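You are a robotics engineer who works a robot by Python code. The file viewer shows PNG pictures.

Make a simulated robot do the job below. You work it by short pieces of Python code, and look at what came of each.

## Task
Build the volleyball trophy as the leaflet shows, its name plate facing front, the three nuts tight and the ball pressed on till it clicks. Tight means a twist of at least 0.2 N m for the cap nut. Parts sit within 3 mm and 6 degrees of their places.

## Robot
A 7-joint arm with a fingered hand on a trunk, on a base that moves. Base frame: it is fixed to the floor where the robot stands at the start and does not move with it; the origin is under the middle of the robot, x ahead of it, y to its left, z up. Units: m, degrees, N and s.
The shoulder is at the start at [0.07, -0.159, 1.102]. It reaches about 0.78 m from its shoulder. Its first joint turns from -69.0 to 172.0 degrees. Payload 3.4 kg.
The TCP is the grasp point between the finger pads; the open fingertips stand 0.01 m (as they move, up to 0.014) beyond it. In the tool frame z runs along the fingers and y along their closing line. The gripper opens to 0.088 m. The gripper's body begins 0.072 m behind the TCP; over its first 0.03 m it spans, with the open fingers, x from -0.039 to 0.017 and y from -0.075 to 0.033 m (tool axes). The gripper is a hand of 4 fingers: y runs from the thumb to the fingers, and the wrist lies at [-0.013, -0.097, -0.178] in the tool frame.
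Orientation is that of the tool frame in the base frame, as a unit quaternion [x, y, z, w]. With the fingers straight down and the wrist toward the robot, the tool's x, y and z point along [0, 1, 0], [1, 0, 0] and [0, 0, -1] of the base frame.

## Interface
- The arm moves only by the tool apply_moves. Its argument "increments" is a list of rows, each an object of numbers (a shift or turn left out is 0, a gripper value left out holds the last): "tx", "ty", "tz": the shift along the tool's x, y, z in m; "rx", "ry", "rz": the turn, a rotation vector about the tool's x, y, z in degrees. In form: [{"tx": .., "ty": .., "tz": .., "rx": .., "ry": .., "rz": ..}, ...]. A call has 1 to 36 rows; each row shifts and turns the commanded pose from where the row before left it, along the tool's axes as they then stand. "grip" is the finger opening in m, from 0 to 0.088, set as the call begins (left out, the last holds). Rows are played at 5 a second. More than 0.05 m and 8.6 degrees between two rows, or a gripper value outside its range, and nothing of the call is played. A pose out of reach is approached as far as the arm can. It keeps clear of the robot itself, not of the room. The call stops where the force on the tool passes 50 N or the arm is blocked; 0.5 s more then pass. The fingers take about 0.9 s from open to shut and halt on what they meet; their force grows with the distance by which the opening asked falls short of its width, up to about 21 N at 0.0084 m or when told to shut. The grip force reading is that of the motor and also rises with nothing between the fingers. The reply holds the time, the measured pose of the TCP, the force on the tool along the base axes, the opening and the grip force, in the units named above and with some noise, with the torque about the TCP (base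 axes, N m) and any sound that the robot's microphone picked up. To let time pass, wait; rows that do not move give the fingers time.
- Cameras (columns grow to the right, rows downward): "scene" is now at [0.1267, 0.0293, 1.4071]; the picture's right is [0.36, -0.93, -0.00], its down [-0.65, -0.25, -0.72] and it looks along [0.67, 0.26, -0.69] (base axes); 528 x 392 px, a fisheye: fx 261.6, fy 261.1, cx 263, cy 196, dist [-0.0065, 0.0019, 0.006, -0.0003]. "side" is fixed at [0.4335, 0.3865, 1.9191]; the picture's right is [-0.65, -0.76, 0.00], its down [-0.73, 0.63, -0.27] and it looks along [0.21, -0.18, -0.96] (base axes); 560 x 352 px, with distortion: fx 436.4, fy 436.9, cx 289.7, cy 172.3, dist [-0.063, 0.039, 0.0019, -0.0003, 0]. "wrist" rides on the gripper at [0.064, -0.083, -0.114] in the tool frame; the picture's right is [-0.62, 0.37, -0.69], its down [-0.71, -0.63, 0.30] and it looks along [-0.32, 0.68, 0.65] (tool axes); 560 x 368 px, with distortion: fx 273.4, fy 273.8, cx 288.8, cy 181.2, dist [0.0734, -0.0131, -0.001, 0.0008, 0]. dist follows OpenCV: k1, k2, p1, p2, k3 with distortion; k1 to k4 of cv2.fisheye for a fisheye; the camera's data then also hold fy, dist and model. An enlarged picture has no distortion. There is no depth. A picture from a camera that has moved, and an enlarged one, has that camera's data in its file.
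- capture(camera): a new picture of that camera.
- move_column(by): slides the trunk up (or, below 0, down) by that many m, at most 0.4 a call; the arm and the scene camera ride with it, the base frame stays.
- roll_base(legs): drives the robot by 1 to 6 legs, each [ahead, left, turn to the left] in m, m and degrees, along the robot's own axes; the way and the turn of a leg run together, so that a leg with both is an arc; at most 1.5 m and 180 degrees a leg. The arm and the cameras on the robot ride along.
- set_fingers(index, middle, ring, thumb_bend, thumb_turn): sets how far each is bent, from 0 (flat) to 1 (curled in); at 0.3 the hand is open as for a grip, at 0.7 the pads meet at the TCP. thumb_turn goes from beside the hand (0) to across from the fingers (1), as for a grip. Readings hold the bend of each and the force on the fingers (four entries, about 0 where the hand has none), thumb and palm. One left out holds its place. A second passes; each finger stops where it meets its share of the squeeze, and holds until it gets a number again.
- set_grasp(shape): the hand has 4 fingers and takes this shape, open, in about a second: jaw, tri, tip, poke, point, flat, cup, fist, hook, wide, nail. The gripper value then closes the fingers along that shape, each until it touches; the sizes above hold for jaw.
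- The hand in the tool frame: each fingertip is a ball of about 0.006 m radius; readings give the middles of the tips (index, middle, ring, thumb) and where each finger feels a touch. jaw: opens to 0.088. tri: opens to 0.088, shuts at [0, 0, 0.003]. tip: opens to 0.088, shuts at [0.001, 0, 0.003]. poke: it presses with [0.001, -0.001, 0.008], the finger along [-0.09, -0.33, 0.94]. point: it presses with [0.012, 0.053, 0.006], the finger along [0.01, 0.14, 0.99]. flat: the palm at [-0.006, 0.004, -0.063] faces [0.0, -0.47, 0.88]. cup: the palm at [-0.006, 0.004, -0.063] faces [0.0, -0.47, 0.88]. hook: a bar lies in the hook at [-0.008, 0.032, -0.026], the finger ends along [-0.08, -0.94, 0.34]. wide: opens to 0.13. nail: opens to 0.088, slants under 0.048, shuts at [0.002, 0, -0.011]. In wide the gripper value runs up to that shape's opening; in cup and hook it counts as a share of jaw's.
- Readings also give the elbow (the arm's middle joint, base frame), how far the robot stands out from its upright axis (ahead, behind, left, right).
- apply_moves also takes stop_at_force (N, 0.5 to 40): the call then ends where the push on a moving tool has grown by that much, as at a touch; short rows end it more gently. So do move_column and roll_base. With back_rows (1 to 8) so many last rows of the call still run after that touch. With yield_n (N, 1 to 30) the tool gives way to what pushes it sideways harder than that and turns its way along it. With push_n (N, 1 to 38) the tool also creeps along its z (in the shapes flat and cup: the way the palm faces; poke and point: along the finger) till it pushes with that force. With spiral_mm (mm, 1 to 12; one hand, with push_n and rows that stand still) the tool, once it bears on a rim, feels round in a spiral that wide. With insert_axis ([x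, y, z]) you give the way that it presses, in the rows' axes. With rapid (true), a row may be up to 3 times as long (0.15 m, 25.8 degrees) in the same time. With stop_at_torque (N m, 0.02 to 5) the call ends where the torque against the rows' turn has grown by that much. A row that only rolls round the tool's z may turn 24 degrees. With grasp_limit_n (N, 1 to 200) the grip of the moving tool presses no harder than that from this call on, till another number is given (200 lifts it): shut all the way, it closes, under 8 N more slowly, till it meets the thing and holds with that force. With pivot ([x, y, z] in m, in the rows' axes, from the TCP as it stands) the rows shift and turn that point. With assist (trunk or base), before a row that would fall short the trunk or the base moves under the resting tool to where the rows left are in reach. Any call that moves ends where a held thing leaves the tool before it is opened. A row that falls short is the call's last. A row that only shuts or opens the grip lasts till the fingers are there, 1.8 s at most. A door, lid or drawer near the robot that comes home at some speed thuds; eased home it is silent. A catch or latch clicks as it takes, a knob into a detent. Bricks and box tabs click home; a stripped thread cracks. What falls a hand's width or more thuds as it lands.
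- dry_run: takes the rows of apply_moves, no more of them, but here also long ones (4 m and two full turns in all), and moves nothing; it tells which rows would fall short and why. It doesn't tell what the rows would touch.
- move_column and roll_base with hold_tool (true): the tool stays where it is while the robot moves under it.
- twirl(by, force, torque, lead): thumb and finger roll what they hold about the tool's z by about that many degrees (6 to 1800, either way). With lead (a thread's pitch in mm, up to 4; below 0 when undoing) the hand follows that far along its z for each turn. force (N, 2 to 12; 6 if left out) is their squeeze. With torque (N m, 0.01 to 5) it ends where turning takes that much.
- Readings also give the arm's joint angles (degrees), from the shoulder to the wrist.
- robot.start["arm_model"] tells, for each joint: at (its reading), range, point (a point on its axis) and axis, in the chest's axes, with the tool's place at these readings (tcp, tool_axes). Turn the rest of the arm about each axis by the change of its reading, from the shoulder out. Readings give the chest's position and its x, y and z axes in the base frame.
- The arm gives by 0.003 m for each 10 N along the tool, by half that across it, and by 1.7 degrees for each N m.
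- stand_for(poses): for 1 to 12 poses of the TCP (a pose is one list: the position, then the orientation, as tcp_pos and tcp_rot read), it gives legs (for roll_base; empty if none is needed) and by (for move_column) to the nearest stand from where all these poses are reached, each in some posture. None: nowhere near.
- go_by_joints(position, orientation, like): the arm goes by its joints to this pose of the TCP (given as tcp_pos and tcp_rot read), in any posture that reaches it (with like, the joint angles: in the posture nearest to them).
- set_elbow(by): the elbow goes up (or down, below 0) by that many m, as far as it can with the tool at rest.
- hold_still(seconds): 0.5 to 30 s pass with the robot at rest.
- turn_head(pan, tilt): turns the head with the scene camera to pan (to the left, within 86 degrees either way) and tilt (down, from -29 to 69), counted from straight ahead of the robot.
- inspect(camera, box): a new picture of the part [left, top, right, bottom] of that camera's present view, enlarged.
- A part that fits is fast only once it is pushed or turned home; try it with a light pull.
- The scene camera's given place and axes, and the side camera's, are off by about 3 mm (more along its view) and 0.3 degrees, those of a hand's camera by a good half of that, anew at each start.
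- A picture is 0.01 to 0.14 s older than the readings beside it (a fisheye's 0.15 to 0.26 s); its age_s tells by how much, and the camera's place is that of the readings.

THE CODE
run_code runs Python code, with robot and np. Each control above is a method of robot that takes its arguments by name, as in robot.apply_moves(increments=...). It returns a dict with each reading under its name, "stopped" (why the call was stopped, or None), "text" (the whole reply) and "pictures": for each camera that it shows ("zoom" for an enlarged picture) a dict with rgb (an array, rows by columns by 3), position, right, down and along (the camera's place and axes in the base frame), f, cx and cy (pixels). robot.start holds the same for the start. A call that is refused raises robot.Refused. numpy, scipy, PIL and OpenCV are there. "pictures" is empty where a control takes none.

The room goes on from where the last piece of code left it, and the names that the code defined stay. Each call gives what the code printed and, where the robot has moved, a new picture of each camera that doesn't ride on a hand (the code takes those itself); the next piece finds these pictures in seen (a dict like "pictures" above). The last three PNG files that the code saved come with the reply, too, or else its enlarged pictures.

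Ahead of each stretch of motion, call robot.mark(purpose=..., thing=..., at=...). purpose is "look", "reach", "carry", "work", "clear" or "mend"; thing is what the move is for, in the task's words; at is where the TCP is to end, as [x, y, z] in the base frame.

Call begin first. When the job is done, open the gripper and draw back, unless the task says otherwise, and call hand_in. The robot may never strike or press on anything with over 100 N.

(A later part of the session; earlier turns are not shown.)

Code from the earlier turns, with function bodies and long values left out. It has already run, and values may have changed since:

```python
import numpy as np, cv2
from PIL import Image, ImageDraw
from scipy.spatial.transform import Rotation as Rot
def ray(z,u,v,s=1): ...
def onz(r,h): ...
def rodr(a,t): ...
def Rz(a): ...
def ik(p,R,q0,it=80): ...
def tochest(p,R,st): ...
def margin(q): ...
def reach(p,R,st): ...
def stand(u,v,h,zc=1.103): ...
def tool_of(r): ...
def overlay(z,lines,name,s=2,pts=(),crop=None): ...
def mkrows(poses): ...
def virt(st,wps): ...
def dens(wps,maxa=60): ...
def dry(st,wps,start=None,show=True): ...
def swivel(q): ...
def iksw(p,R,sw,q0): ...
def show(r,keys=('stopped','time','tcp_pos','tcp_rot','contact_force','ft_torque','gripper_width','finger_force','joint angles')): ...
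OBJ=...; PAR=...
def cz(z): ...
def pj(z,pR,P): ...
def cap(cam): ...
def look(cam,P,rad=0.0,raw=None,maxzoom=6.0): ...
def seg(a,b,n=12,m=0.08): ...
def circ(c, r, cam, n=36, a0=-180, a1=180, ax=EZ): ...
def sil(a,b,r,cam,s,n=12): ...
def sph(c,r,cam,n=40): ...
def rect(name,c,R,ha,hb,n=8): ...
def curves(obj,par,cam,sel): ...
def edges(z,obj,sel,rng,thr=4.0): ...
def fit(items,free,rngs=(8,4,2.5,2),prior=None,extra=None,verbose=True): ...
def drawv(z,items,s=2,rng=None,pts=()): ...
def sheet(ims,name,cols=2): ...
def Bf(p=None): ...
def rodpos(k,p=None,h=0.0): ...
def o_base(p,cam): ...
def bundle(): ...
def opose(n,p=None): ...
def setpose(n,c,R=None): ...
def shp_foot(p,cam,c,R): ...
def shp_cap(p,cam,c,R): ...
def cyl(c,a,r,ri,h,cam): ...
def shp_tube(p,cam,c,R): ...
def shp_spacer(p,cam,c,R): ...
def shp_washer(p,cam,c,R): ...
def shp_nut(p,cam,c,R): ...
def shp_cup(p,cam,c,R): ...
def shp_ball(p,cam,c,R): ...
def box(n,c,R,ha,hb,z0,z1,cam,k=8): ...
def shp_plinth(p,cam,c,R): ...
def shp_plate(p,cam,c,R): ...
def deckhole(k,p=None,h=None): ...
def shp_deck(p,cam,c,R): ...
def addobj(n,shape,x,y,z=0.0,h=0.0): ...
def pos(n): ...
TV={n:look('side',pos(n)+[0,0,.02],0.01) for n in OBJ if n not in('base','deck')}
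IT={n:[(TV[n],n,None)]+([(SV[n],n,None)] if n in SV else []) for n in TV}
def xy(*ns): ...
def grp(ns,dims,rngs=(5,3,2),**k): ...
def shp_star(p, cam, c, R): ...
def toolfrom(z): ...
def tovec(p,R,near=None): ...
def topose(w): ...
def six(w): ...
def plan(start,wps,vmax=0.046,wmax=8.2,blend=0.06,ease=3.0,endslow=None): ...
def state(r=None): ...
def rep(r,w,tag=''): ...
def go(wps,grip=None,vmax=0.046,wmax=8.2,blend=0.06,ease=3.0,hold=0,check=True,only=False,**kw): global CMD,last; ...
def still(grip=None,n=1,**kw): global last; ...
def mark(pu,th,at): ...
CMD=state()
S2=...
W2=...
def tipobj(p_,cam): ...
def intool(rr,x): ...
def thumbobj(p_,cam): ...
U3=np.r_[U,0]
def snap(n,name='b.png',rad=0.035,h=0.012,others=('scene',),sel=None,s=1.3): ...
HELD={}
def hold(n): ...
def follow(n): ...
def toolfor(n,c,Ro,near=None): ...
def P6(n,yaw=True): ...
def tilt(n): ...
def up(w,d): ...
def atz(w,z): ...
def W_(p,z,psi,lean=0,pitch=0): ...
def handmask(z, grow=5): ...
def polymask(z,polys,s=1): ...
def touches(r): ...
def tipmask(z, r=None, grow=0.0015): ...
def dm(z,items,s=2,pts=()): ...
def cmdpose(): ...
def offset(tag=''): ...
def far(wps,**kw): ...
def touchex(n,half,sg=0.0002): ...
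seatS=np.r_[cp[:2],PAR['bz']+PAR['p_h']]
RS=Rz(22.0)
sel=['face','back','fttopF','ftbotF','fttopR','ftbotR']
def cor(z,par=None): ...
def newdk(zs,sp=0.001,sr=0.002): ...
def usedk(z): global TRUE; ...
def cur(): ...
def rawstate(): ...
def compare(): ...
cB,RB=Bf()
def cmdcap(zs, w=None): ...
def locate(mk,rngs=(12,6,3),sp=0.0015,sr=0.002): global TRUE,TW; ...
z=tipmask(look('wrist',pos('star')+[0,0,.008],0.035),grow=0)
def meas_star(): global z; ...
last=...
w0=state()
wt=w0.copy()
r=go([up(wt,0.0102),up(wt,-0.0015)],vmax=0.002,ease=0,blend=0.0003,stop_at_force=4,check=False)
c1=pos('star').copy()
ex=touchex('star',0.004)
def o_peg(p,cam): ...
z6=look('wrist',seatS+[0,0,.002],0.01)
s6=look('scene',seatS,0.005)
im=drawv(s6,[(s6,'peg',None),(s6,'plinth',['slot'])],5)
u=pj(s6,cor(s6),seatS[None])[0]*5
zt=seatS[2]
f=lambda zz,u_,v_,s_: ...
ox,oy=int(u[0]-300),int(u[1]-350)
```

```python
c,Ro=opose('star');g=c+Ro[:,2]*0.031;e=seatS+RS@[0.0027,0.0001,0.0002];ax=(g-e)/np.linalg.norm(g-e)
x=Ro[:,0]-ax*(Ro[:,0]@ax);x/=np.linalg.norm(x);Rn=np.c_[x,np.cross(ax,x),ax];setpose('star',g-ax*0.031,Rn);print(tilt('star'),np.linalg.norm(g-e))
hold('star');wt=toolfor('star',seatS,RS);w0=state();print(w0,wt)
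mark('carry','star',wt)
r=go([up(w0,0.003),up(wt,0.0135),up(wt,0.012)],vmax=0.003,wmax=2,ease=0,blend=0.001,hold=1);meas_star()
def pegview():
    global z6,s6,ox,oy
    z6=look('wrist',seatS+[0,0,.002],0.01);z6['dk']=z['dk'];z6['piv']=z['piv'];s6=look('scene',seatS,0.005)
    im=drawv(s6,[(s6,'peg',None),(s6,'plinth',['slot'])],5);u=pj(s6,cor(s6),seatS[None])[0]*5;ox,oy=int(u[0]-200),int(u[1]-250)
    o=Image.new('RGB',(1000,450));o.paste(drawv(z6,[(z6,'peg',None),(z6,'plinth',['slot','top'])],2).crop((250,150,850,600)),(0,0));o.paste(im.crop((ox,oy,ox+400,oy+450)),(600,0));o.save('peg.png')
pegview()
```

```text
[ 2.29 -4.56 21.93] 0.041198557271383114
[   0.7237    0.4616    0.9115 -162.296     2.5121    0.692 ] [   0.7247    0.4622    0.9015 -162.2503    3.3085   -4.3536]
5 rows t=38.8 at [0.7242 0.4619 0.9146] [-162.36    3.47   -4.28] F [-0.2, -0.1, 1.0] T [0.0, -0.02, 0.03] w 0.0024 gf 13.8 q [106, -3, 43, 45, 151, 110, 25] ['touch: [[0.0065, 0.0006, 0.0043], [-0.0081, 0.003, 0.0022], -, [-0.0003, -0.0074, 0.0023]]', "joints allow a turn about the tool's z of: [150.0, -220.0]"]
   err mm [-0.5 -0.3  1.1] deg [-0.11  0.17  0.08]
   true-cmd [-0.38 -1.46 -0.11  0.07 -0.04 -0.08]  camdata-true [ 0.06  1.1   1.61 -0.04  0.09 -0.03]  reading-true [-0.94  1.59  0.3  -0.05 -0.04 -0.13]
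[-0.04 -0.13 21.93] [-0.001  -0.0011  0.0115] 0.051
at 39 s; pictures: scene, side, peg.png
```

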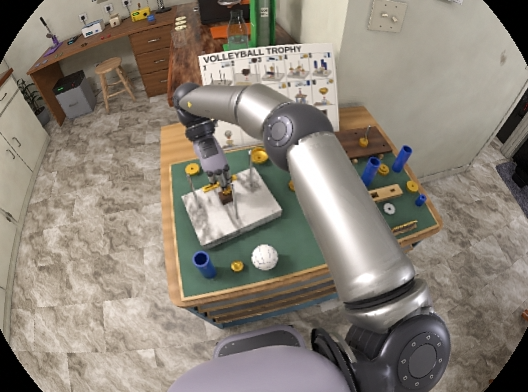

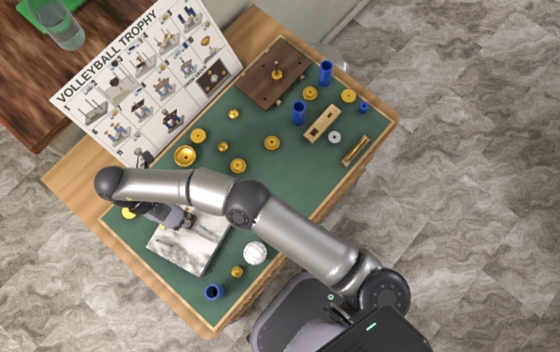

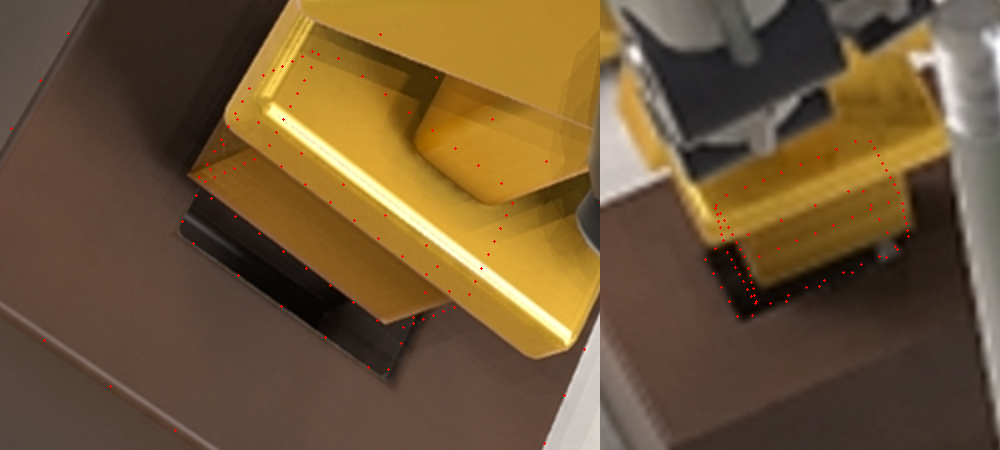

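```python
for h in (0,0.0015,0.003):
    zt=seatS[2]+h
    print(h,'wrist FR',f(z6,437,325,2),'FL',f(z6,637,473,2),'scene BL',f(s6,162+ox,287+oy,5),'BR',f(s6,314+ox,231+oy,5))
zt=seatS[2]
print('slot wrist FR',f(z6,428,383,2),'FL',f(z6,637,529,2),'scene BL',f(s6,141+ox,320+oy,5),'FL',f(s6,107+ox,250+oy,5))
```

```text
0 wrist FR [ 1.42 -8.31  0.  ] FL [1.5  6.01 0.  ] scene BL [-1.62  4.43  0.  ] BR [-2.42 -9.26  0.  ]
0.0015 wrist FR [ 2.21 -8.84  1.5 ] FL [2.29 5.35 1.5 ] scene BL [-2.64  4.67  1.5 ] BR [-3.44 -8.98  1.5 ]
0.003 wrist FR [ 3.01 -9.36  3.  ] FL [3.09 4.69 3.  ] scene BL [-3.66  4.91  3.  ] BR [-4.46 -8.7   3.  ]
slot wrist FR [ 4.37 -7.18  0.  ] FL [4.13 7.46 0.  ] scene BL [-3.88  7.33  0.  ] FL [4.07 7.04 0.  ]
at 39 s; pictures: none, as the robot has not moved
```

```python
c,Ro=opose('star');g=c+Ro[:,2]*0.031;e=seatS+RS@[-0.0006,-0.00205,0.002];ax=(g-e)/np.linalg.norm(g-e)
x=Ro[:,0]-ax*(Ro[:,0]@ax);x/=np.linalg.norm(x);setpose('star',g-ax*0.031,np.c_[x,np.cross(ax,x),ax]);print(tilt('star'),np.linalg.norm(g-e))
PAR.update(r_pa=.0029,r_pl=.0095);hold('star');w0=state();wt=w0.copy();wt[:3]+=RS@[0.0006,0.0019,-0.001]
r=go([wt],vmax=0.003,ease=0,hold=1,check=False);meas_star();pegview()
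c,Ro=opose('star');print('peg end',RS.T@(c-Ro[:,2]*.0095-seatS))
```

```text
[-1.02 -1.14 21.94] 0.040539890409591266
2 rows t=39.4 at [0.7248 0.4645 0.9126] [-162.36    3.45   -4.32] F [0.0, -0.3, -0.2] T [-0.01, 0.01, 0.0] w 0.0017 gf 13.6 q [105, -3, 43, 44, 151, 111, 25] ['touch: [[0.0066, 0.0016, 0.0035], [-0.0074, 0.0025, 0.0023], -, [-0.0011, -0.0066, 0.0017]]', "joints allow a turn about the tool's z of: [150.0, -220.0]"]
   err mm [0.8 1.7 0.6] deg [-0.04  0.07 -0.08]
   true-cmd [ 0.34 -1.02 -0.05  0.03  0.02 -0.15]  camdata-true [ 0.17  1.3   0.48 -0.01 -0.01 -0.02]  reading-true [ 0.96  0.97  1.08 -0.09 -0.02 -0.01]
[-1.1  -1.11 21.91] [0.0006 0.0002 0.0107] 0.053
peg end [ 0.0007 -0.0001  0.0012]
at 39 s; pictures: scene, side, peg.png
```

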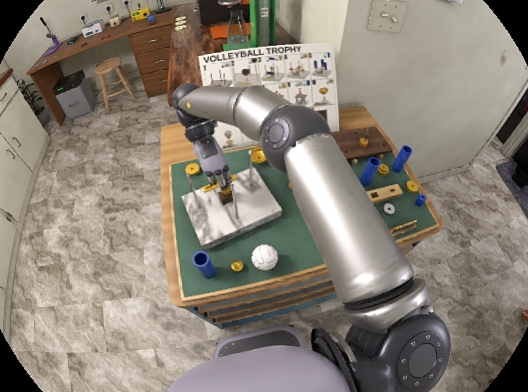

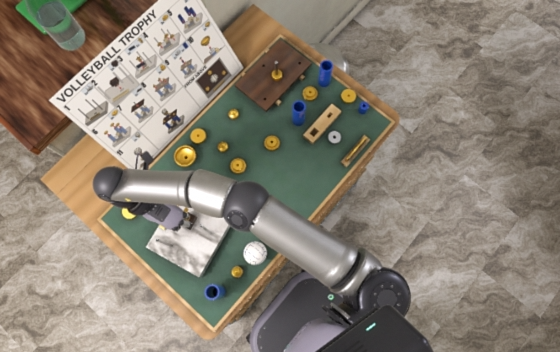

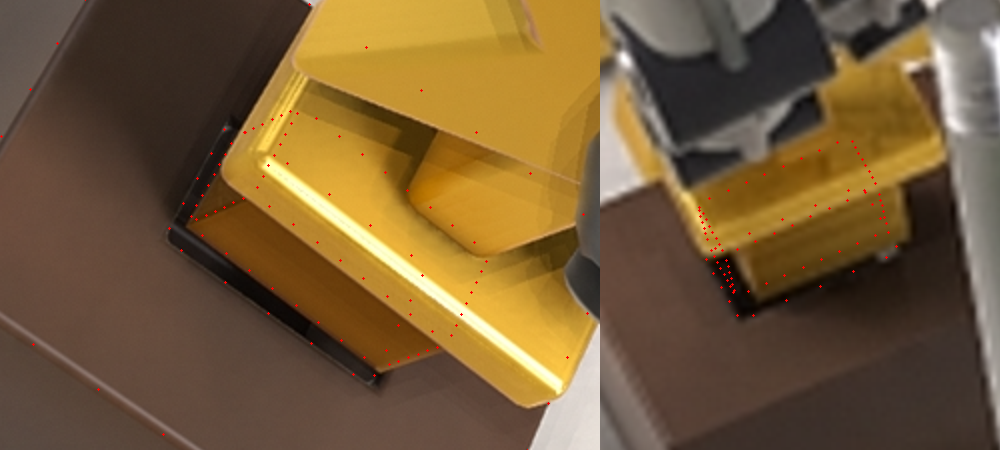

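```python
for h in (0,0.0015,0.003):
    zt=seatS[2]+h
    print(h,'wrist FR',f(z6,437,375,2),'FL',f(z6,632,523,2),'scene BL',f(s6,157+ox,302+oy,5),'BR',f(s6,310+ox,243+oy,5))
zt=seatS[2]
print('slot wrist FR',f(z6,416,387,2),'FL',f(z6,627,536,2),'scene BL',f(s6,142+ox,319+oy,5))
z7=dict(s6);Image.fromarray(s6['rgb']).resize((528*8,528*8),Image.BICUBIC).crop((int((ox+50)*1.6),int((oy+120)*1.6),int((ox+400)*1.6),int((oy+400)*1.6))).save('a.png')
```

```text
0 wrist FR [ 2.95 -6.54  0.  ] FL [3.21 7.66 0.  ] scene BL [-2.85  5.46  0.  ] BR [-3.41 -8.4   0.  ]
0.0015 wrist FR [ 3.75 -7.07  1.5 ] FL [4.01 7.   1.5 ] scene BL [-3.87  5.7   1.5 ] BR [-4.43 -8.13  1.5 ]
0.003 wrist FR [ 4.55 -7.59  3.  ] FL [4.81 6.34 3.  ] scene BL [-4.89  5.94  3.  ] BR [-5.44 -7.85  3.  ]
slot wrist FR [ 4.22 -7.26  0.  ] FL [4.01 7.73 0.  ] scene BL [-3.85  7.27  0.  ]
at 39 s; pictures: a.png
```

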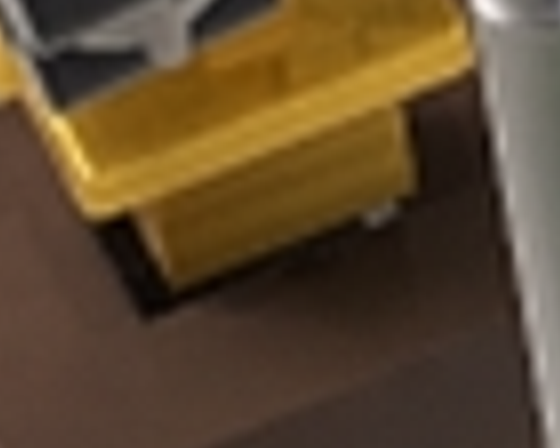

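```python
w0=state();wt=w0.copy();wt[:3]+=RS@[-0.0002,-0.0002,-0.0125]
r=go([wt],vmax=0.002,ease=0,stop_at_force=4,check=False);meas_star();pegview()
c,Ro=opose('star');print('peg end',RS.T@(c-Ro[:,2]*.0095-seatS))
```

```text
7 rows t=41.4 at [0.726  0.4643 0.9004] [-162.37    3.47   -4.3 ] F [0.6, 0.0, 2.1] T [0.03, -0.05, 0.01] w 0.0017 gf 14.1 q [104, -4, 42, 43, 150, 110, 25] ['touch: [[0.0072, 0.0017, 0.0041], [-0.008, 0.0018, 0.0024], -, [0.0002, -0.0066, 0.002]]', "joints allow a turn about the tool's z of: [150.0, -210.0]"]
   err mm [1.4 1.3 0.7] deg [-0.01  0.01 -0.  ]
   true-cmd [ 0.22 -0.88  0.65  0.09  0.04 -0.12]  camdata-true [ 1.51  1.04  0.22 -0.07  0.   -0.03]  reading-true [-0.35  1.03  0.87 -0.15 -0.    0.12]
[-1.1  -1.14 21.97] [ 0.0005  0.0003 -0.0013] 0.043
peg end [ 0.0006  0.0001 -0.0108]
at 41 s; pictures: scene, side, peg.png
```

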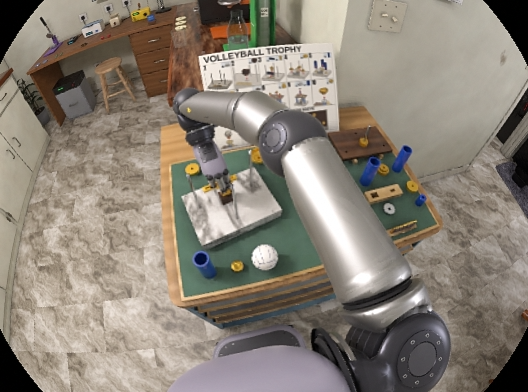

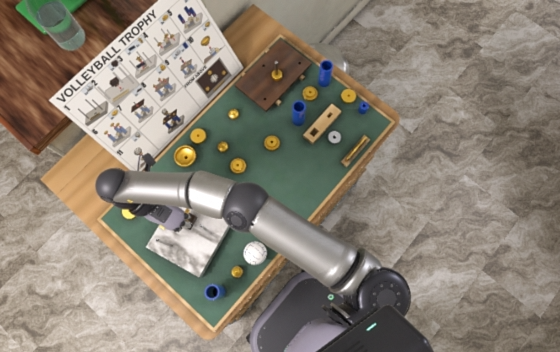

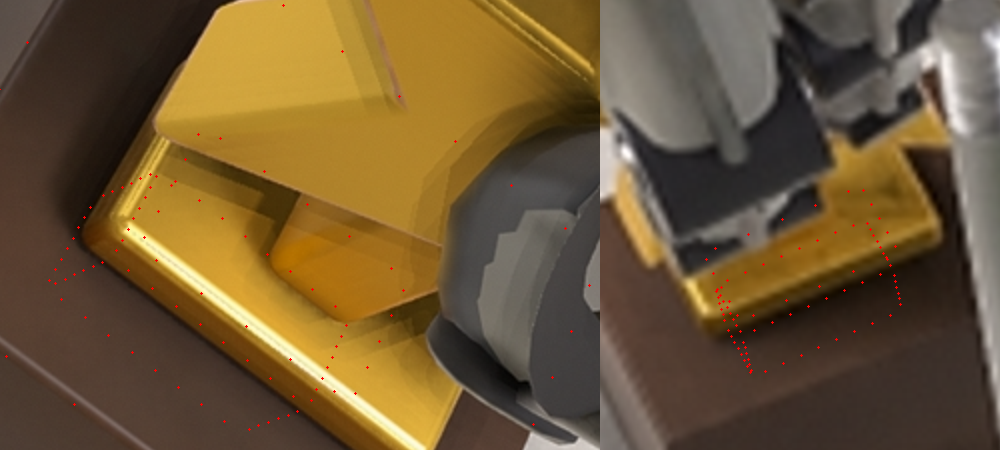

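```python
PAR.update(platez=.0105,l_h=.0225,l_b=.0395,platex=PAR['platex']+.0005)
Tp=look('side',pos('plate'),0.02);Sp=look('scene',pos('plate'),0.02)
IT['plate']=[(v,'plate',['top','v']) for v in (TV['plate'],S2['plate'],W2['plate'])]
fit(IT['plate'],xy('plate')+['plateh','l_a','l_b','l_h','platea','plateb'],rngs=(8,5,2.5),prior={'platea':(0,.03),'plateb':(0,.03)})
print(pos('plate'),tilt('plate'),PAR['l_h']+pos('plate')[2])
PAR.update(k_z=.823,k_a=.0095,k_b=.05)
def o_pst(p,cam): return box('',np.array([p['platex'],p['platey'],p['mz']]),Rz(np.degrees(p['plateh'])),p['k_a'],p['k_b'],0,p['k_z']-p['mz'],cam,10)
OBJ['pst']=o_pst
fit([(v,'pst',['topL','topR','topB','botB','botL','botR','v']) for v in (TV['plate'],S2['plate'],W2['plate'])],['k_z','k_a','k_b'],rngs=(8,5,2.5))
sheet([drawv(v,[(v,'plate',None),(v,'pst',None)],1.3) for v in (W2['plate'],TV['plate'])],'a.png')
```

```text
side/plate:66,0.29 scene/plate:66,0.28 wrist/plate:59,0.20
platex=0.5984(0.11) platey=0.0166(0.04) plateh=3.2948(1.47) l_a=0.0019(0.03) l_b=0.0398(0.03) l_h=0.0207(0.05) platea=-0.0051(1.82) plateb=0.0058(5.76)
[0.5984 0.0166 0.8227] [ -0.29   0.33 188.78] 0.843439121380662
side/pst:58,0.17 scene/pst:58,0.23 wrist/pst:45,0.15
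k_z=0.8195(0.07) k_a=0.0099(0.04) k_b=0.0499(0.03)
at 41 s; pictures: a.png
```

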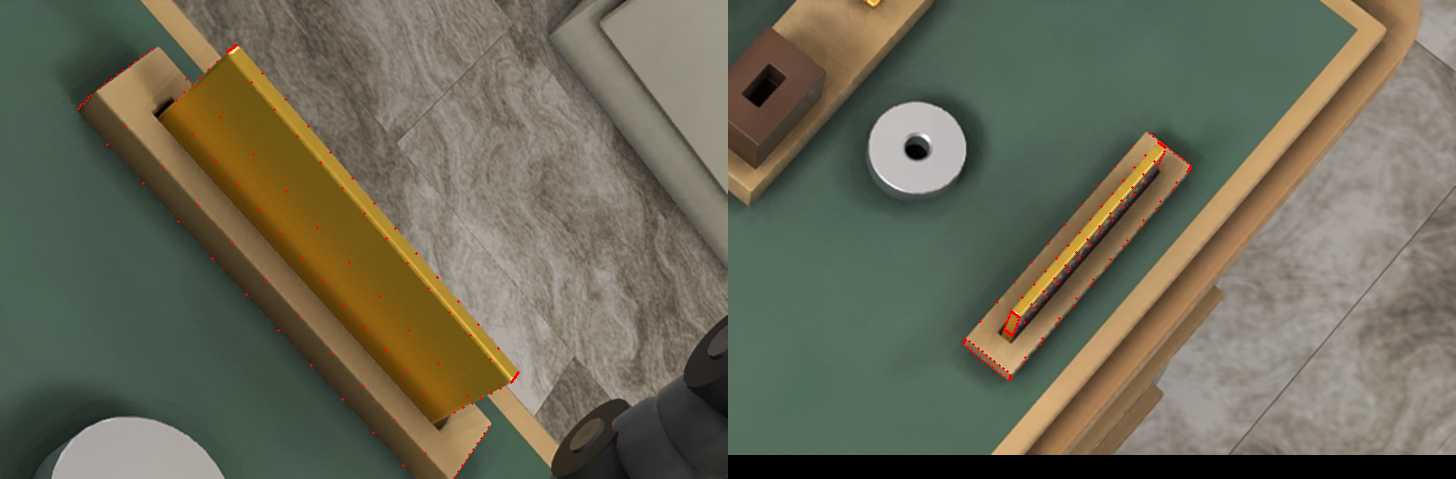

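```python
BIAS=np.array([0.0,-0.0008,-0.0002,0,0,0])
PAR.update(platez=.0013,l_h=.030)
w0=state();c=pos('plate');ws=six(W_(c-0.0015*U3,0.835,np.degrees(PAR['plateh'])-360-2,0,-2))
mark('clear','star',atz(w0,1.0));mark('reach','name plate',ws)
a=atz(w0,1.03);a[4:]=0
r=far([up(w0,0.035),a,atz(ws+[0.02,0.08,0,0,0,0],0.98),up(ws,0.05),ws],grip=0.024,pre=1,hold=2,blend=[0.02,0.04,0.06,0.03])
zs=snap('plate',h=0.02,rad=0.04)
Sp=look('scene',seatS+[0,0,.015],0.02);setpose('star',seatS,RS)
drawv(Sp,[(Sp,'plinth',None),(Sp,'star',['face','ft']),(Sp,'base',['hold','rod','top'])],1.5).save('a.png')
```

```text
21 rows t=46.5 at [0.5976 0.0167 0.8369] [-173.17    0.04   -2.07] F [0.1, -0.2, 0.8] T [0.02, 0.0, 0.03] w 0.0229 gf 0.0 q [144, 60, -7, 92, 121, 87, 0] ['mean force: [0.21, -0.16, -0.04]', "joints allow a turn about the tool's z of: [90.0, -140.0]"]
   err mm [0.7 0.3 1.9] deg [ 0.05  0.04 -0.07]
   actual-commanded  [ 0.73 -0.42  1.74  0.08  0.04 -0.08]
at 47 s; pictures: scene, side, b.png, a.png
```

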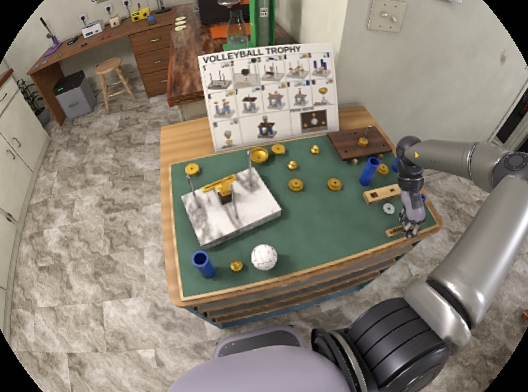

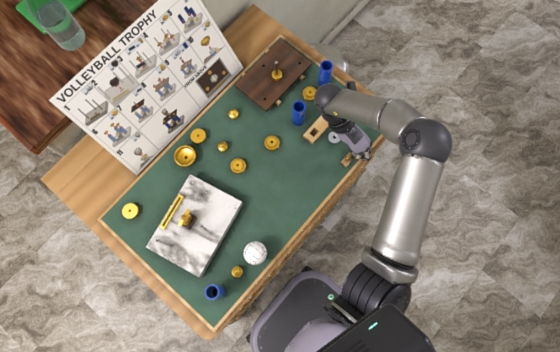

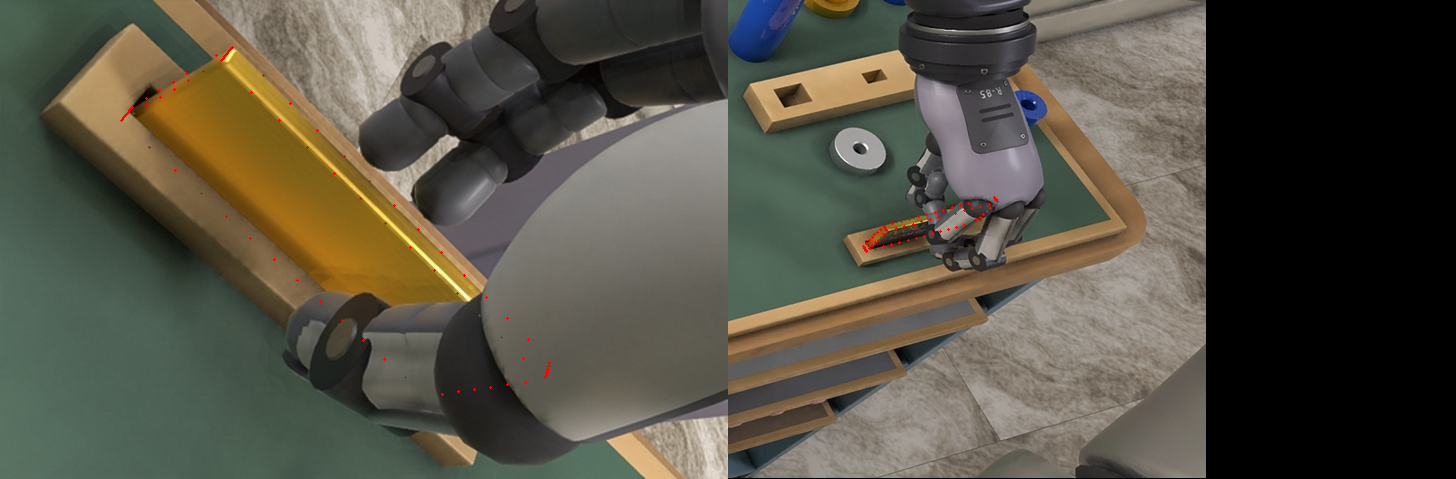

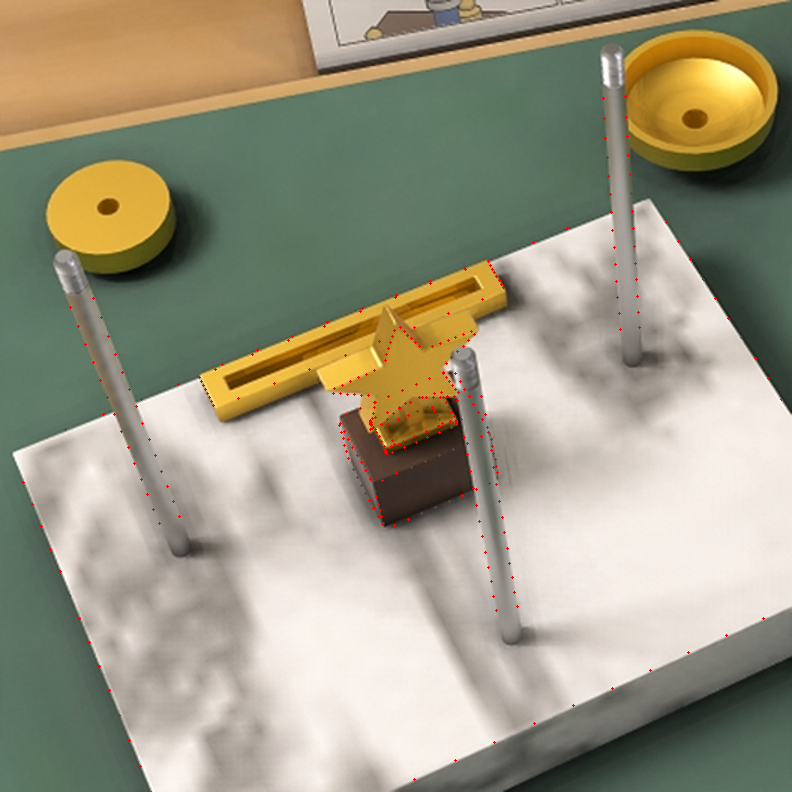

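```python
z0=zs[0];wc=cmdcap([z0]);tipmask(z0,grow=0);pr=newdk([z0],0.001,0.0015)
fit([(z0,'plate',['topF','topB','topR','topL','vBR','vBL']),(z0,'pst',['topB','topL','topR','botB','botL'])],list(pr),rngs=(12,6,3),prior=pr)
r=still(grip=0,grasp_limit_n=16);print(r['fingertips'],r['finger forces'])
zs=snap('plate',h=0.02,rad=0.04,others=())
```

```text
wrist/plate:34,0.33 wrist/pst:30,0.22
e11_0=-0.0002(0.16) e11_1=-0.0004(0.03) e11_2=0.0006(0.23) e11_3=-0.0005(0.93) e11_4=0.0002(0.81) e11_5=0.0000(0.71)
still t=48.0 at [0.5975 0.0169 0.837 ] [-173.2     0.03   -2.02] F [-0.3, 0.0, 0.5] T [0.0, -0.03, -0.02] w 0.0 gf 16.1 q [145, 60, -7, 92, 121, 87, 0] ['mean force: [-0.14, -0.19, 0.36]', 'touch: [[0.0072, 0.0008, 0.0031], [-0.0088, 0.0016, 0.0021], -, [-0.0004, -0.0025, 0.0026]]', "joints allow a turn about the tool's z of: [90.0, -140.0]"]
[[0.0071, 0.0041, 0.0034], [-0.0081, 0.0052, 0.0033], [-0.0213, -0.0058, -0.0493], [-0.0012, -0.0074, 0.0015]] [8.1, 6.3, 0.1, 0.1, 14.3, 0.0]
at 48 s; pictures: scene, side, b.png
```

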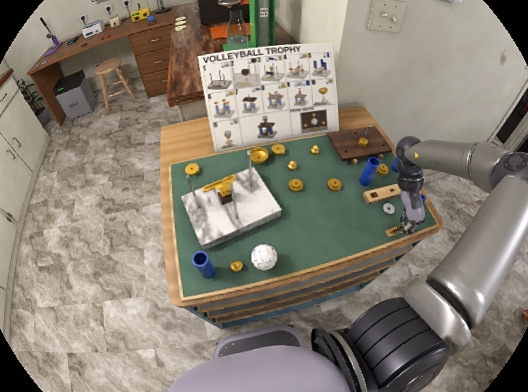

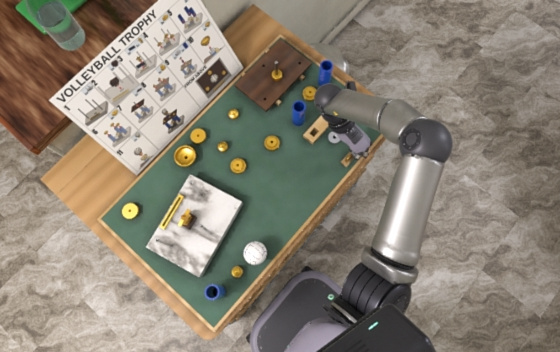

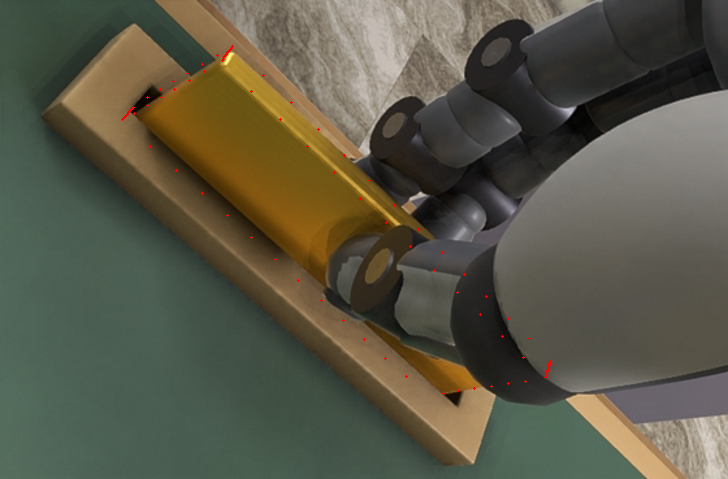

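```python
lib10=r'''
def refresh():
    global C,DK,PRK
    C=cmdpose();PRK=newdk([],0.0009,0.002);DK=list(PRK)[0][:-1]
    PAR[DK+'1']=-0.0005;PRK[DK+'1']=(-0.0005,0.0009)
def delta(): return np.array([PAR[DK+str(i)] for i in range(6)])
def cur():
    p,R=topose(C);e=delta();return p+e[:3],Rot.from_rotvec(e[3:]).as_matrix()@R
def state(r=None): return tovec(*cur(),near=C[3])
def wl(P,rad=0.0,mask=True):
    z=look('wrist',P,rad);cmdcap([z],C);z['dk']=DK;z['piv']=C[:3].copy()
    if mask: tipmask(z,grow=0)
    return z
def loc(its,rngs=(12,6,3),verbose=False):
    fit(its,list(PRK),rngs=rngs,prior=PRK,verbose=verbose);e=delta();print('   true-cmd mm',np.round(e[:3]*1e3,2),'deg',np.round(np.degrees(e[3:]),2))
def go(wps,grip=None,vmax=0.046,wmax=8.2,blend=0.06,ease=3.0,hold=0,check=True,only=False,pre=0,start=None,**kw):
    global CMD,last
    w0=state() if start is None else start;path=plan(w0,wps,vmax,wmax,blend,ease);rows=mkrows([topose(w) for w in path])
    if check or only:
        d=robot.dry_run(increments=rows[:36])
        if only or 'every row' not in d['text']:
            print(len(rows),d['text'].split('\nfingertips')[0])
            if only: return path
            raise Exception('dry run')
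    if len(rows)+hold+pre>36: raise Exception('too many rows %d'%len(rows))
    rows=[dict(tx=0.)]*pre+rows+[dict(tx=0.)]*hold
    if grip is not None: kw['grip']=float(grip)
    r=robot.apply_moves(increments=rows,**kw);last=r;CMD=path[-1];refresh();rep(r,C,'%d rows'%len(rows));return r
def still(grip=None,n=1,keep=True,**kw):
    global last
    if grip is not None: kw['grip']=float(grip)
    e=delta();r=robot.apply_moves(increments=[dict(tx=0.)]*n,**kw);last=r;refresh()
    if keep:
        for i in range(6): PAR[DK+str(i)]=float(e[i])
    rep(r,C,'still');return r
def far(wps,**kw): return go(wps,start=C+[0,-0.0005,0,0,0,0],**kw)
def rep(r,w,tag=''):
    known=('time','tcp_','contact_force','ft_torque','gripper_width','finger_force','shape','bend','finger forces','fingertips','joint angles','elbow','trunk travel','robot x','stands out','chest','head pan','touch','joints allow')
    ex=[l for l in r['text'].split('\n') if not l.startswith(known)]
    print(tag,'t=%.1f'%r['time'],'cmd',np.round(w[:3],4),np.round(w[3:],1),'F',r['contact_force'],'T',r['ft_torque'],'w',r['gripper_width'],'gf',r['finger_force'],'q',np.round(r['joint angles']).astype(int).tolist(),ex)
def relb(P): c,R=Bf();return np.round(R.T@np.array(P)*1e3,2)
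'''
open('lib10.py','w').write(lib10);exec(lib10);refresh()
z=wl(pos('plate')+[0,0,.02],0.04);loc([(z,'pst',['topB','topL','topR','botB','botL','botR'])])
c0=pos('plate').copy();ex=touchex('plate',0.002,0.0004)
fit([(z,'plate',['topF','topB','topL','topR','vBR','vBL'])],P6('plate'),rngs=(8,4,2.5),extra=ex,prior={'platez':(PAR['platez'],.0002)},verbose=False)
print(pos('plate')-c0,tilt('plate'),ex(PAR));hold('plate')
cB,RB=Bf();seatP=cB+RB@[PAR['sa'],0,0];wt=toolfor('plate',seatP,RB,near=20);w0=state();print(w0,wt)
mark('carry','name plate',wt)
m=six([0.70,0.20,1.0,-95]);a=atz(wt,1.02);a[:3]+=RB@[0.01,-0.03,0];a[3]-=12
r=far([up(w0,0.03),m,a,up(wt,0.08),up(wt,0.024)],blend=[0.015,0.12,0.05,0.03],hold=2,ease=3)
follow('plate');zs=snap('plate',h=0.005,rad=0.05)
```

```text
true-cmd mm [-0.4  -0.33  0.1 ] deg [0.03 0.01 0.04]
[ 0.0025 -0.0028 -0.    ] [ -3.3   -5.83 194.78] [3.0767]
[   0.5965    0.0168    0.8355 -173.2129   -0.0211   -2.0081] [ 0.7759  0.4814  0.8665 13.9506 -4.0114 -7.3971]
30 rows t=54.1 cmd [0.776  0.4821 0.8909] [14.  -4.  -7.4] F [0.2, -0.2, -0.4] T [-0.03, 0.03, -0.01] w 0.0 gf 15.6 q [125, 18, 40, 109, 56, 46, -76] ['mean force: [0.1, -0.06, -0.51]']
at 54 s; pictures: scene, side, b.png
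```

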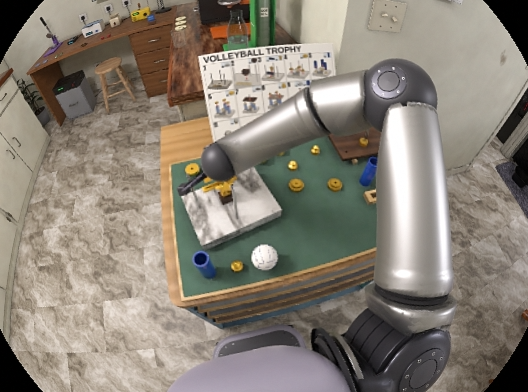

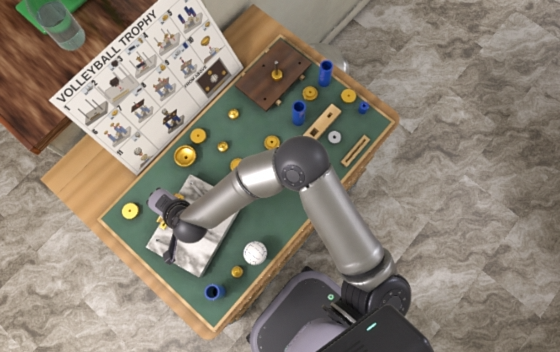

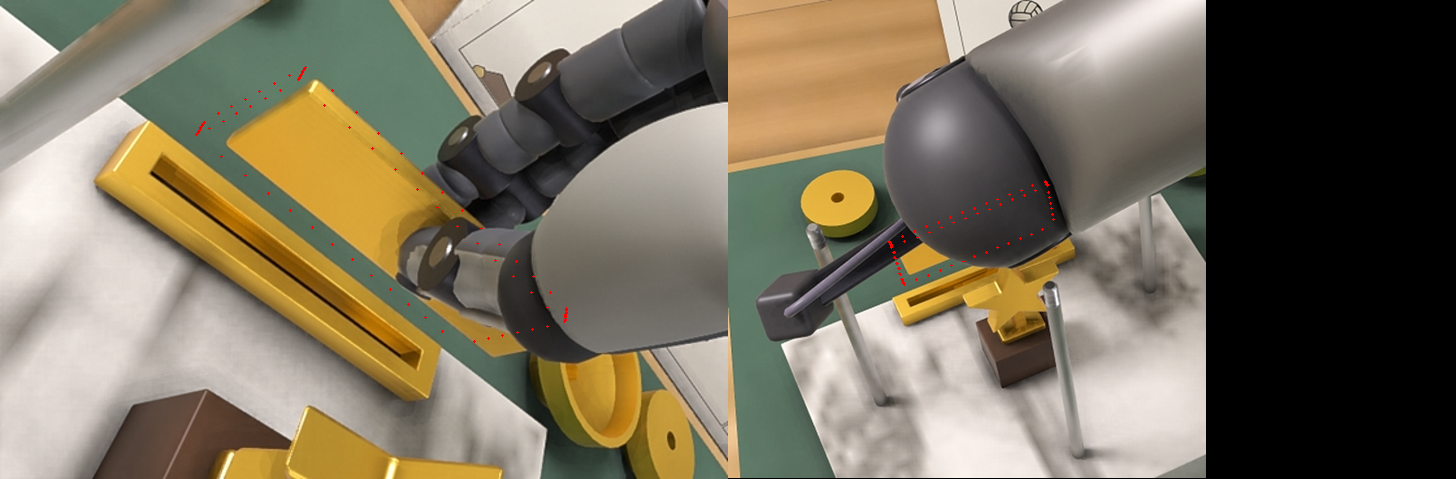

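```python
z=wl(pos('plate')+[0,0,.005],0.05)
zb=wl([seatP+RB@[0,.045,0],seatP+RB@[0,-.045,0],seatS],0.01)
itb=[(z,'base',['holdF','holdL','holdR','slotF','slotB','slotL','slotR','topF']),(zb,'base',['topF','holdF','slotB','slotF']),(zb,'plinth',['topF','topL','botL'])]
loc(itb,verbose=True)
# start again from the pose that the plate had in its stand
p_,R_=topose(six([0.5965,0.0168,0.8355,-173.2129,-0.0211,-2.0081]));HELD['plate']=(R_.T@(c0-p_),R_.T@Rz(188.78));follow('plate');c1=pos('plate').copy();print(tilt('plate'))
selp=['topF','topB','topL','vBL','vFL','vBR','botB','botL']
ex=touchex('plate',0.002,0.0004)
fit([(z,'plate',selp)],P6('plate')+['l_h'],rngs=(14,8,4,2.5),extra=ex,prior={'l_h':(.03,.002),'platez':(PAR['platez'],.001)})
print(pos('plate')-c1,tilt('plate'),ex(PAR),relb(pos('plate')-seatP))
dm(z,itb+[(z,'plate',selp)],2).save('a.png')
```

```text
wrist/base:70,0.19 wrist/base:36,0.19 wrist/plinth:21,0.70
e13_0=0.0006(0.13) e13_1=0.0013(0.07) e13_2=-0.0007(0.15) e13_3=0.0046(1.65) e13_4=-0.0168(1.59) e13_5=-0.0028(0.88)
   true-cmd mm [ 0.59  1.27 -0.71] deg [ 0.26 -0.96 -0.16]
[-2.33 -7.13 15.43]
wrist/plate:54,0.17
platex=0.7796(0.57) platey=0.4801(0.11) platez=0.0553(0.66) platea=-0.0598(2.05) plateb=-0.1223(20.00) plateh=0.3181(4.81) l_h=0.0299(0.85)
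[ 0.0022 -0.0023 -0.0006] [-3.43 -7.01 18.22] [0.1779] [ 4.59 -4.8  23.53]
at 54 s; pictures: a.png
```

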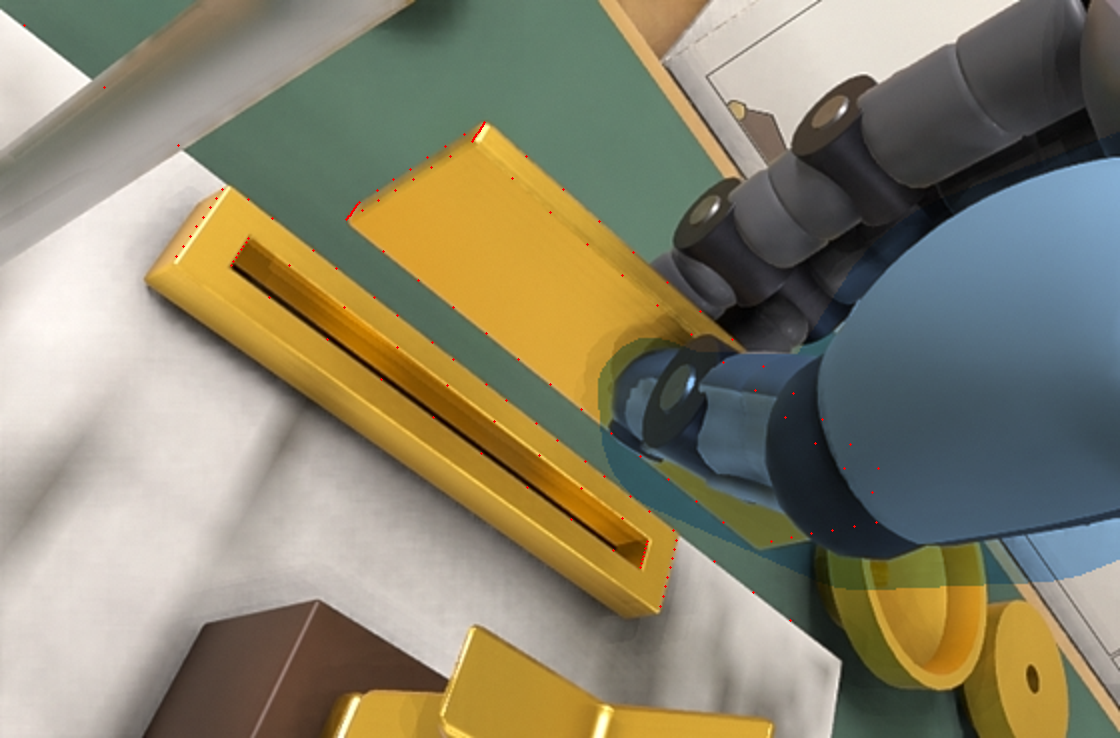

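```python
hold('plate')
polymask(z,[[(600,390),(640,340),(720,330),(830,340),(1120,130),(1120,560),(830,560),(790,520),(640,470),(600,430)]],2)
zc=wl([rodpos('L'),rodpos('L',h=.1),cB+RB@[.076,.105,0],cB+RB@[0,.105,0]],0.01)
itb=[(z,'base',['slotF','slotB','slotL','slotR','holdF']),(zc,'base',['topF','topL','rodL'])]
for i in range(6): PAR[DK+str(i)]=PRK[DK+str(i)][0]
loc(itb,verbose=True);follow('plate')
s1=look('scene',pos('plate')+RB@[0,.03,0],0.01);t1=look('side',pos('plate'),0.02)
sheet([dm(zc,itb,1.2),drawv(t1,[(t1,'plate',None),(t1,'base',['hold','slot'])],1.2),drawv(s1,[(s1,'plate',None),(s1,'base',['hold','slot'])],2.5).crop((350,450,1022,890))],'a.png')
```

```text
wrist/base:40,0.30 wrist/base:47,0.39
e13_0=0.0013(0.13) e13_1=0.0014(0.06) e13_2=-0.0006(0.16) e13_3=0.0007(0.71) e13_4=0.0003(1.08) e13_5=-0.0024(1.13)
   true-cmd mm [ 1.27  1.39 -0.64] deg [ 0.04  0.02 -0.14]
at 54 s; pictures: a.png
```

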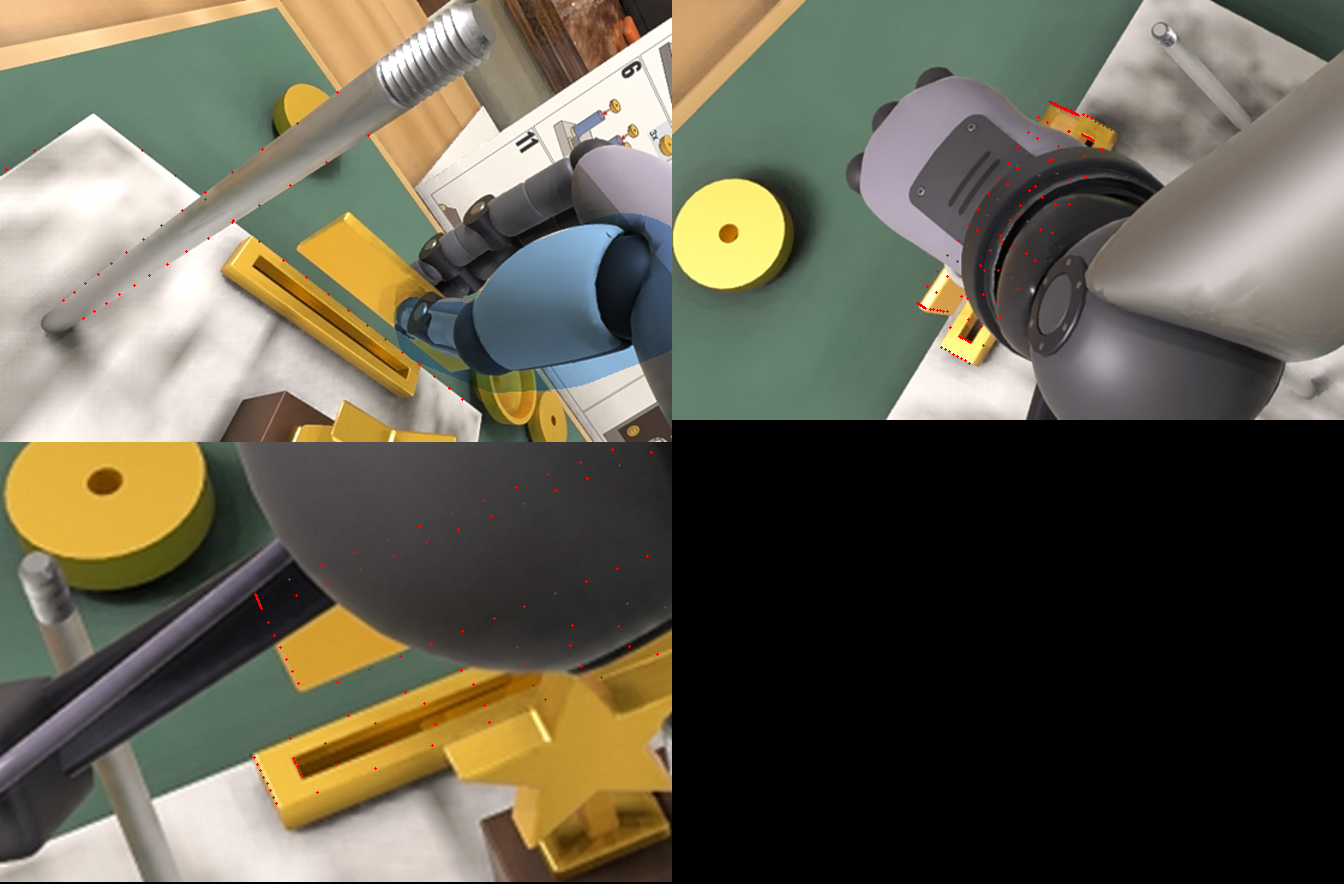

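```python
polymask(t1,[[(250,0),(360,90),(375,125),(440,160),(672,160),(672,420),(330,420),(300,290),(275,255),(170,240),(150,60)]],1.2)
s1['mask']=np.zeros((528,528),bool);m=np.zeros((528,528),np.uint8)
cv2.fillPoly(m,[np.round((np.array([(262,655),(335,612),(400,660),(380,680),(295,710)])-[0,442]+[350,450])/2.5).astype(np.int32)],1);s1['mask']=m>0
c1=pos('plate').copy();ex=touchex('plate',0.002,0.0005)
itp=[(z,'plate',selp),(t1,'plate',['topF','topL','topR','botB','vBL','vFL','vFR','vBR']),(s1,'plate',['botB','vBL','vFL'])]
fit(itp,P6('plate')+['l_h'],rngs=(6,4,2.5),extra=ex,prior={'l_h':(.03,.001)})
print(pos('plate')-c1,tilt('plate'),ex(PAR),relb(pos('plate')-seatP));hold('plate');print(toolfor('plate',seatP,RB,near=20))
sheet([dm(z,itp,1.5),dm(t1,itp,3).crop((500,150,1300,950)).resize((552,552))],'a.png')
```

```text
wrist/plate:56,0.14 side/plate:46,0.26 scene/plate:6,0.40
platex=0.7781(0.17) platey=0.4803(0.05) platez=0.0577(0.21) platea=-0.0627(1.92) plateb=-0.1052(8.92) plateh=0.3196(1.89) l_h=0.0294(0.37)
[-0.0018  0.0002  0.0023] [-3.59 -6.03 18.31] [3.1395] [ 3.24 -4.02 25.86]
[ 0.7748  0.4848  0.8645 16.7097  0.9728 -2.368 ]
at 54 s; pictures: a.png
```

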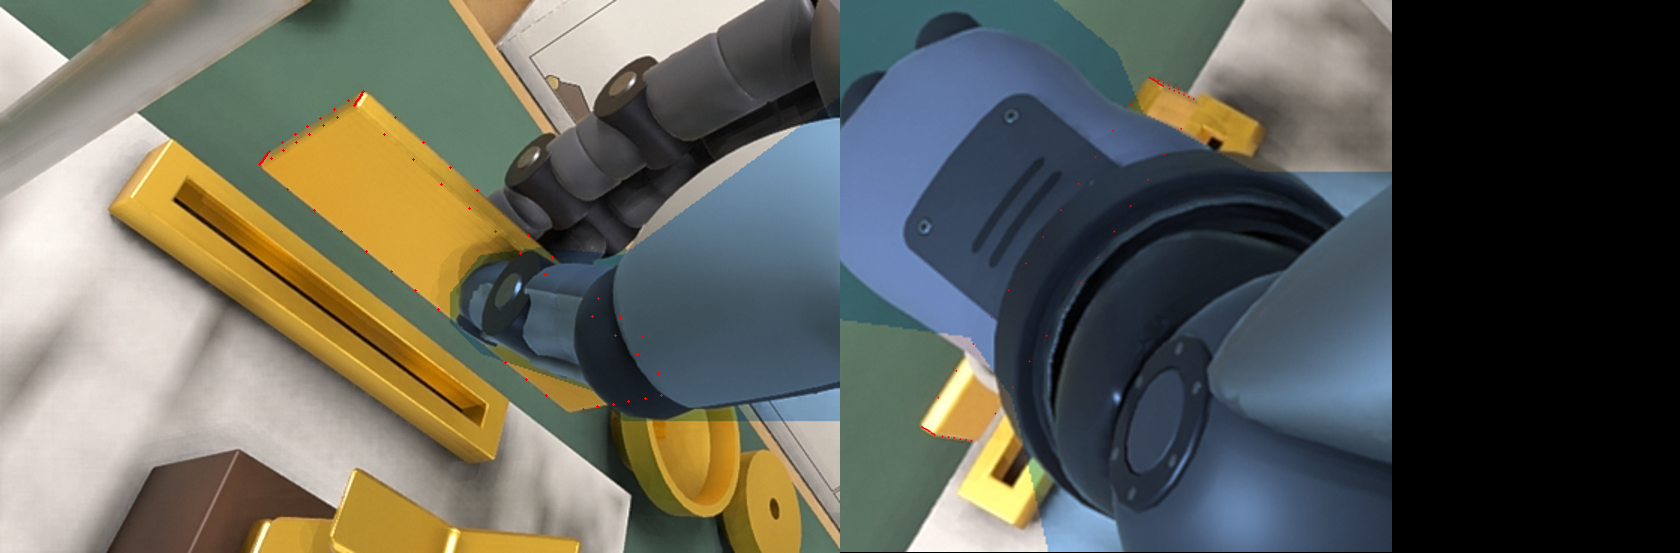

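```python
wt=toolfor('plate',seatP,RB,near=20)
r=go([up(wt,0.016),up(wt,0.011)],vmax=0.006,wmax=3,ease=1,blend=0.003,hold=2)
def meas_plate():
    global z,t1,s1,itp
    for i,v in enumerate((.0013,.0014,-.0006)): PAR[DK+str(i)]=v
    follow('plate');z=wl(seatP+[0,0,.015],0.045);zc=wl([rodpos('L'),rodpos('L',h=.1),cB+RB@[.076,.105,0],cB+RB@[0,.105,0]],0.01);zd=wl([seatS,seatP+RB@[0,-.045,0]],0.015)
    itb=[(z,'base',['slotB','slotL','holdB']),(zc,'base',['topF','topL','rodL']),(zd,'plinth',['topF','topL','botL'])]
    loc([(zc,'base',['topF','topL','rodL']),(z,'base',['slotB','slotL']),(zd,'plinth',['topF','topL','botL'])],rngs=(8,4,2.5));follow('plate')
    t1=look('side',pos('plate'),0.02);s1=look('scene',pos('plate')+RB@[0,.03,0],0.01)
    print(tilt('plate'),relb(pos('plate')-seatP))
    o=Image.new('RGB',(1560,660));o.paste(drawv(z,[(z,'plate',selp),(z,'base',['slot'])],1.8),(0,0))
    u=pj(t1,cor(t1),pos('plate')[None])[0]*3;o.paste(drawv(t1,[(t1,'plate',['top','bot']),(t1,'base',['slot'])],3).crop((int(u[0]-300),int(u[1]-350),int(u[0]+252),int(u[1]+310))),(1008,0));o.save('a.png')
meas_plate()
```

```text
7 rows t=55.6 cmd [0.7734 0.4835 0.876 ] [16.8  0.9 -2.4] F [0.4, 0.6, -0.2] T [0.03, 0.01, 0.03] w 0.0 gf 16.2 q [123, 20, 40, 106, 61, 38, -83] ['mean force: [-0.26, 0.08, -0.27]']
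   true-cmd mm [ 1.25  1.75 -0.23] deg [ 0.61 -0.87 -0.46]
[ 0.56 -0.91 21.29] [ 0.43  0.54 11.25]
at 56 s; pictures: scene, side, a.png
```

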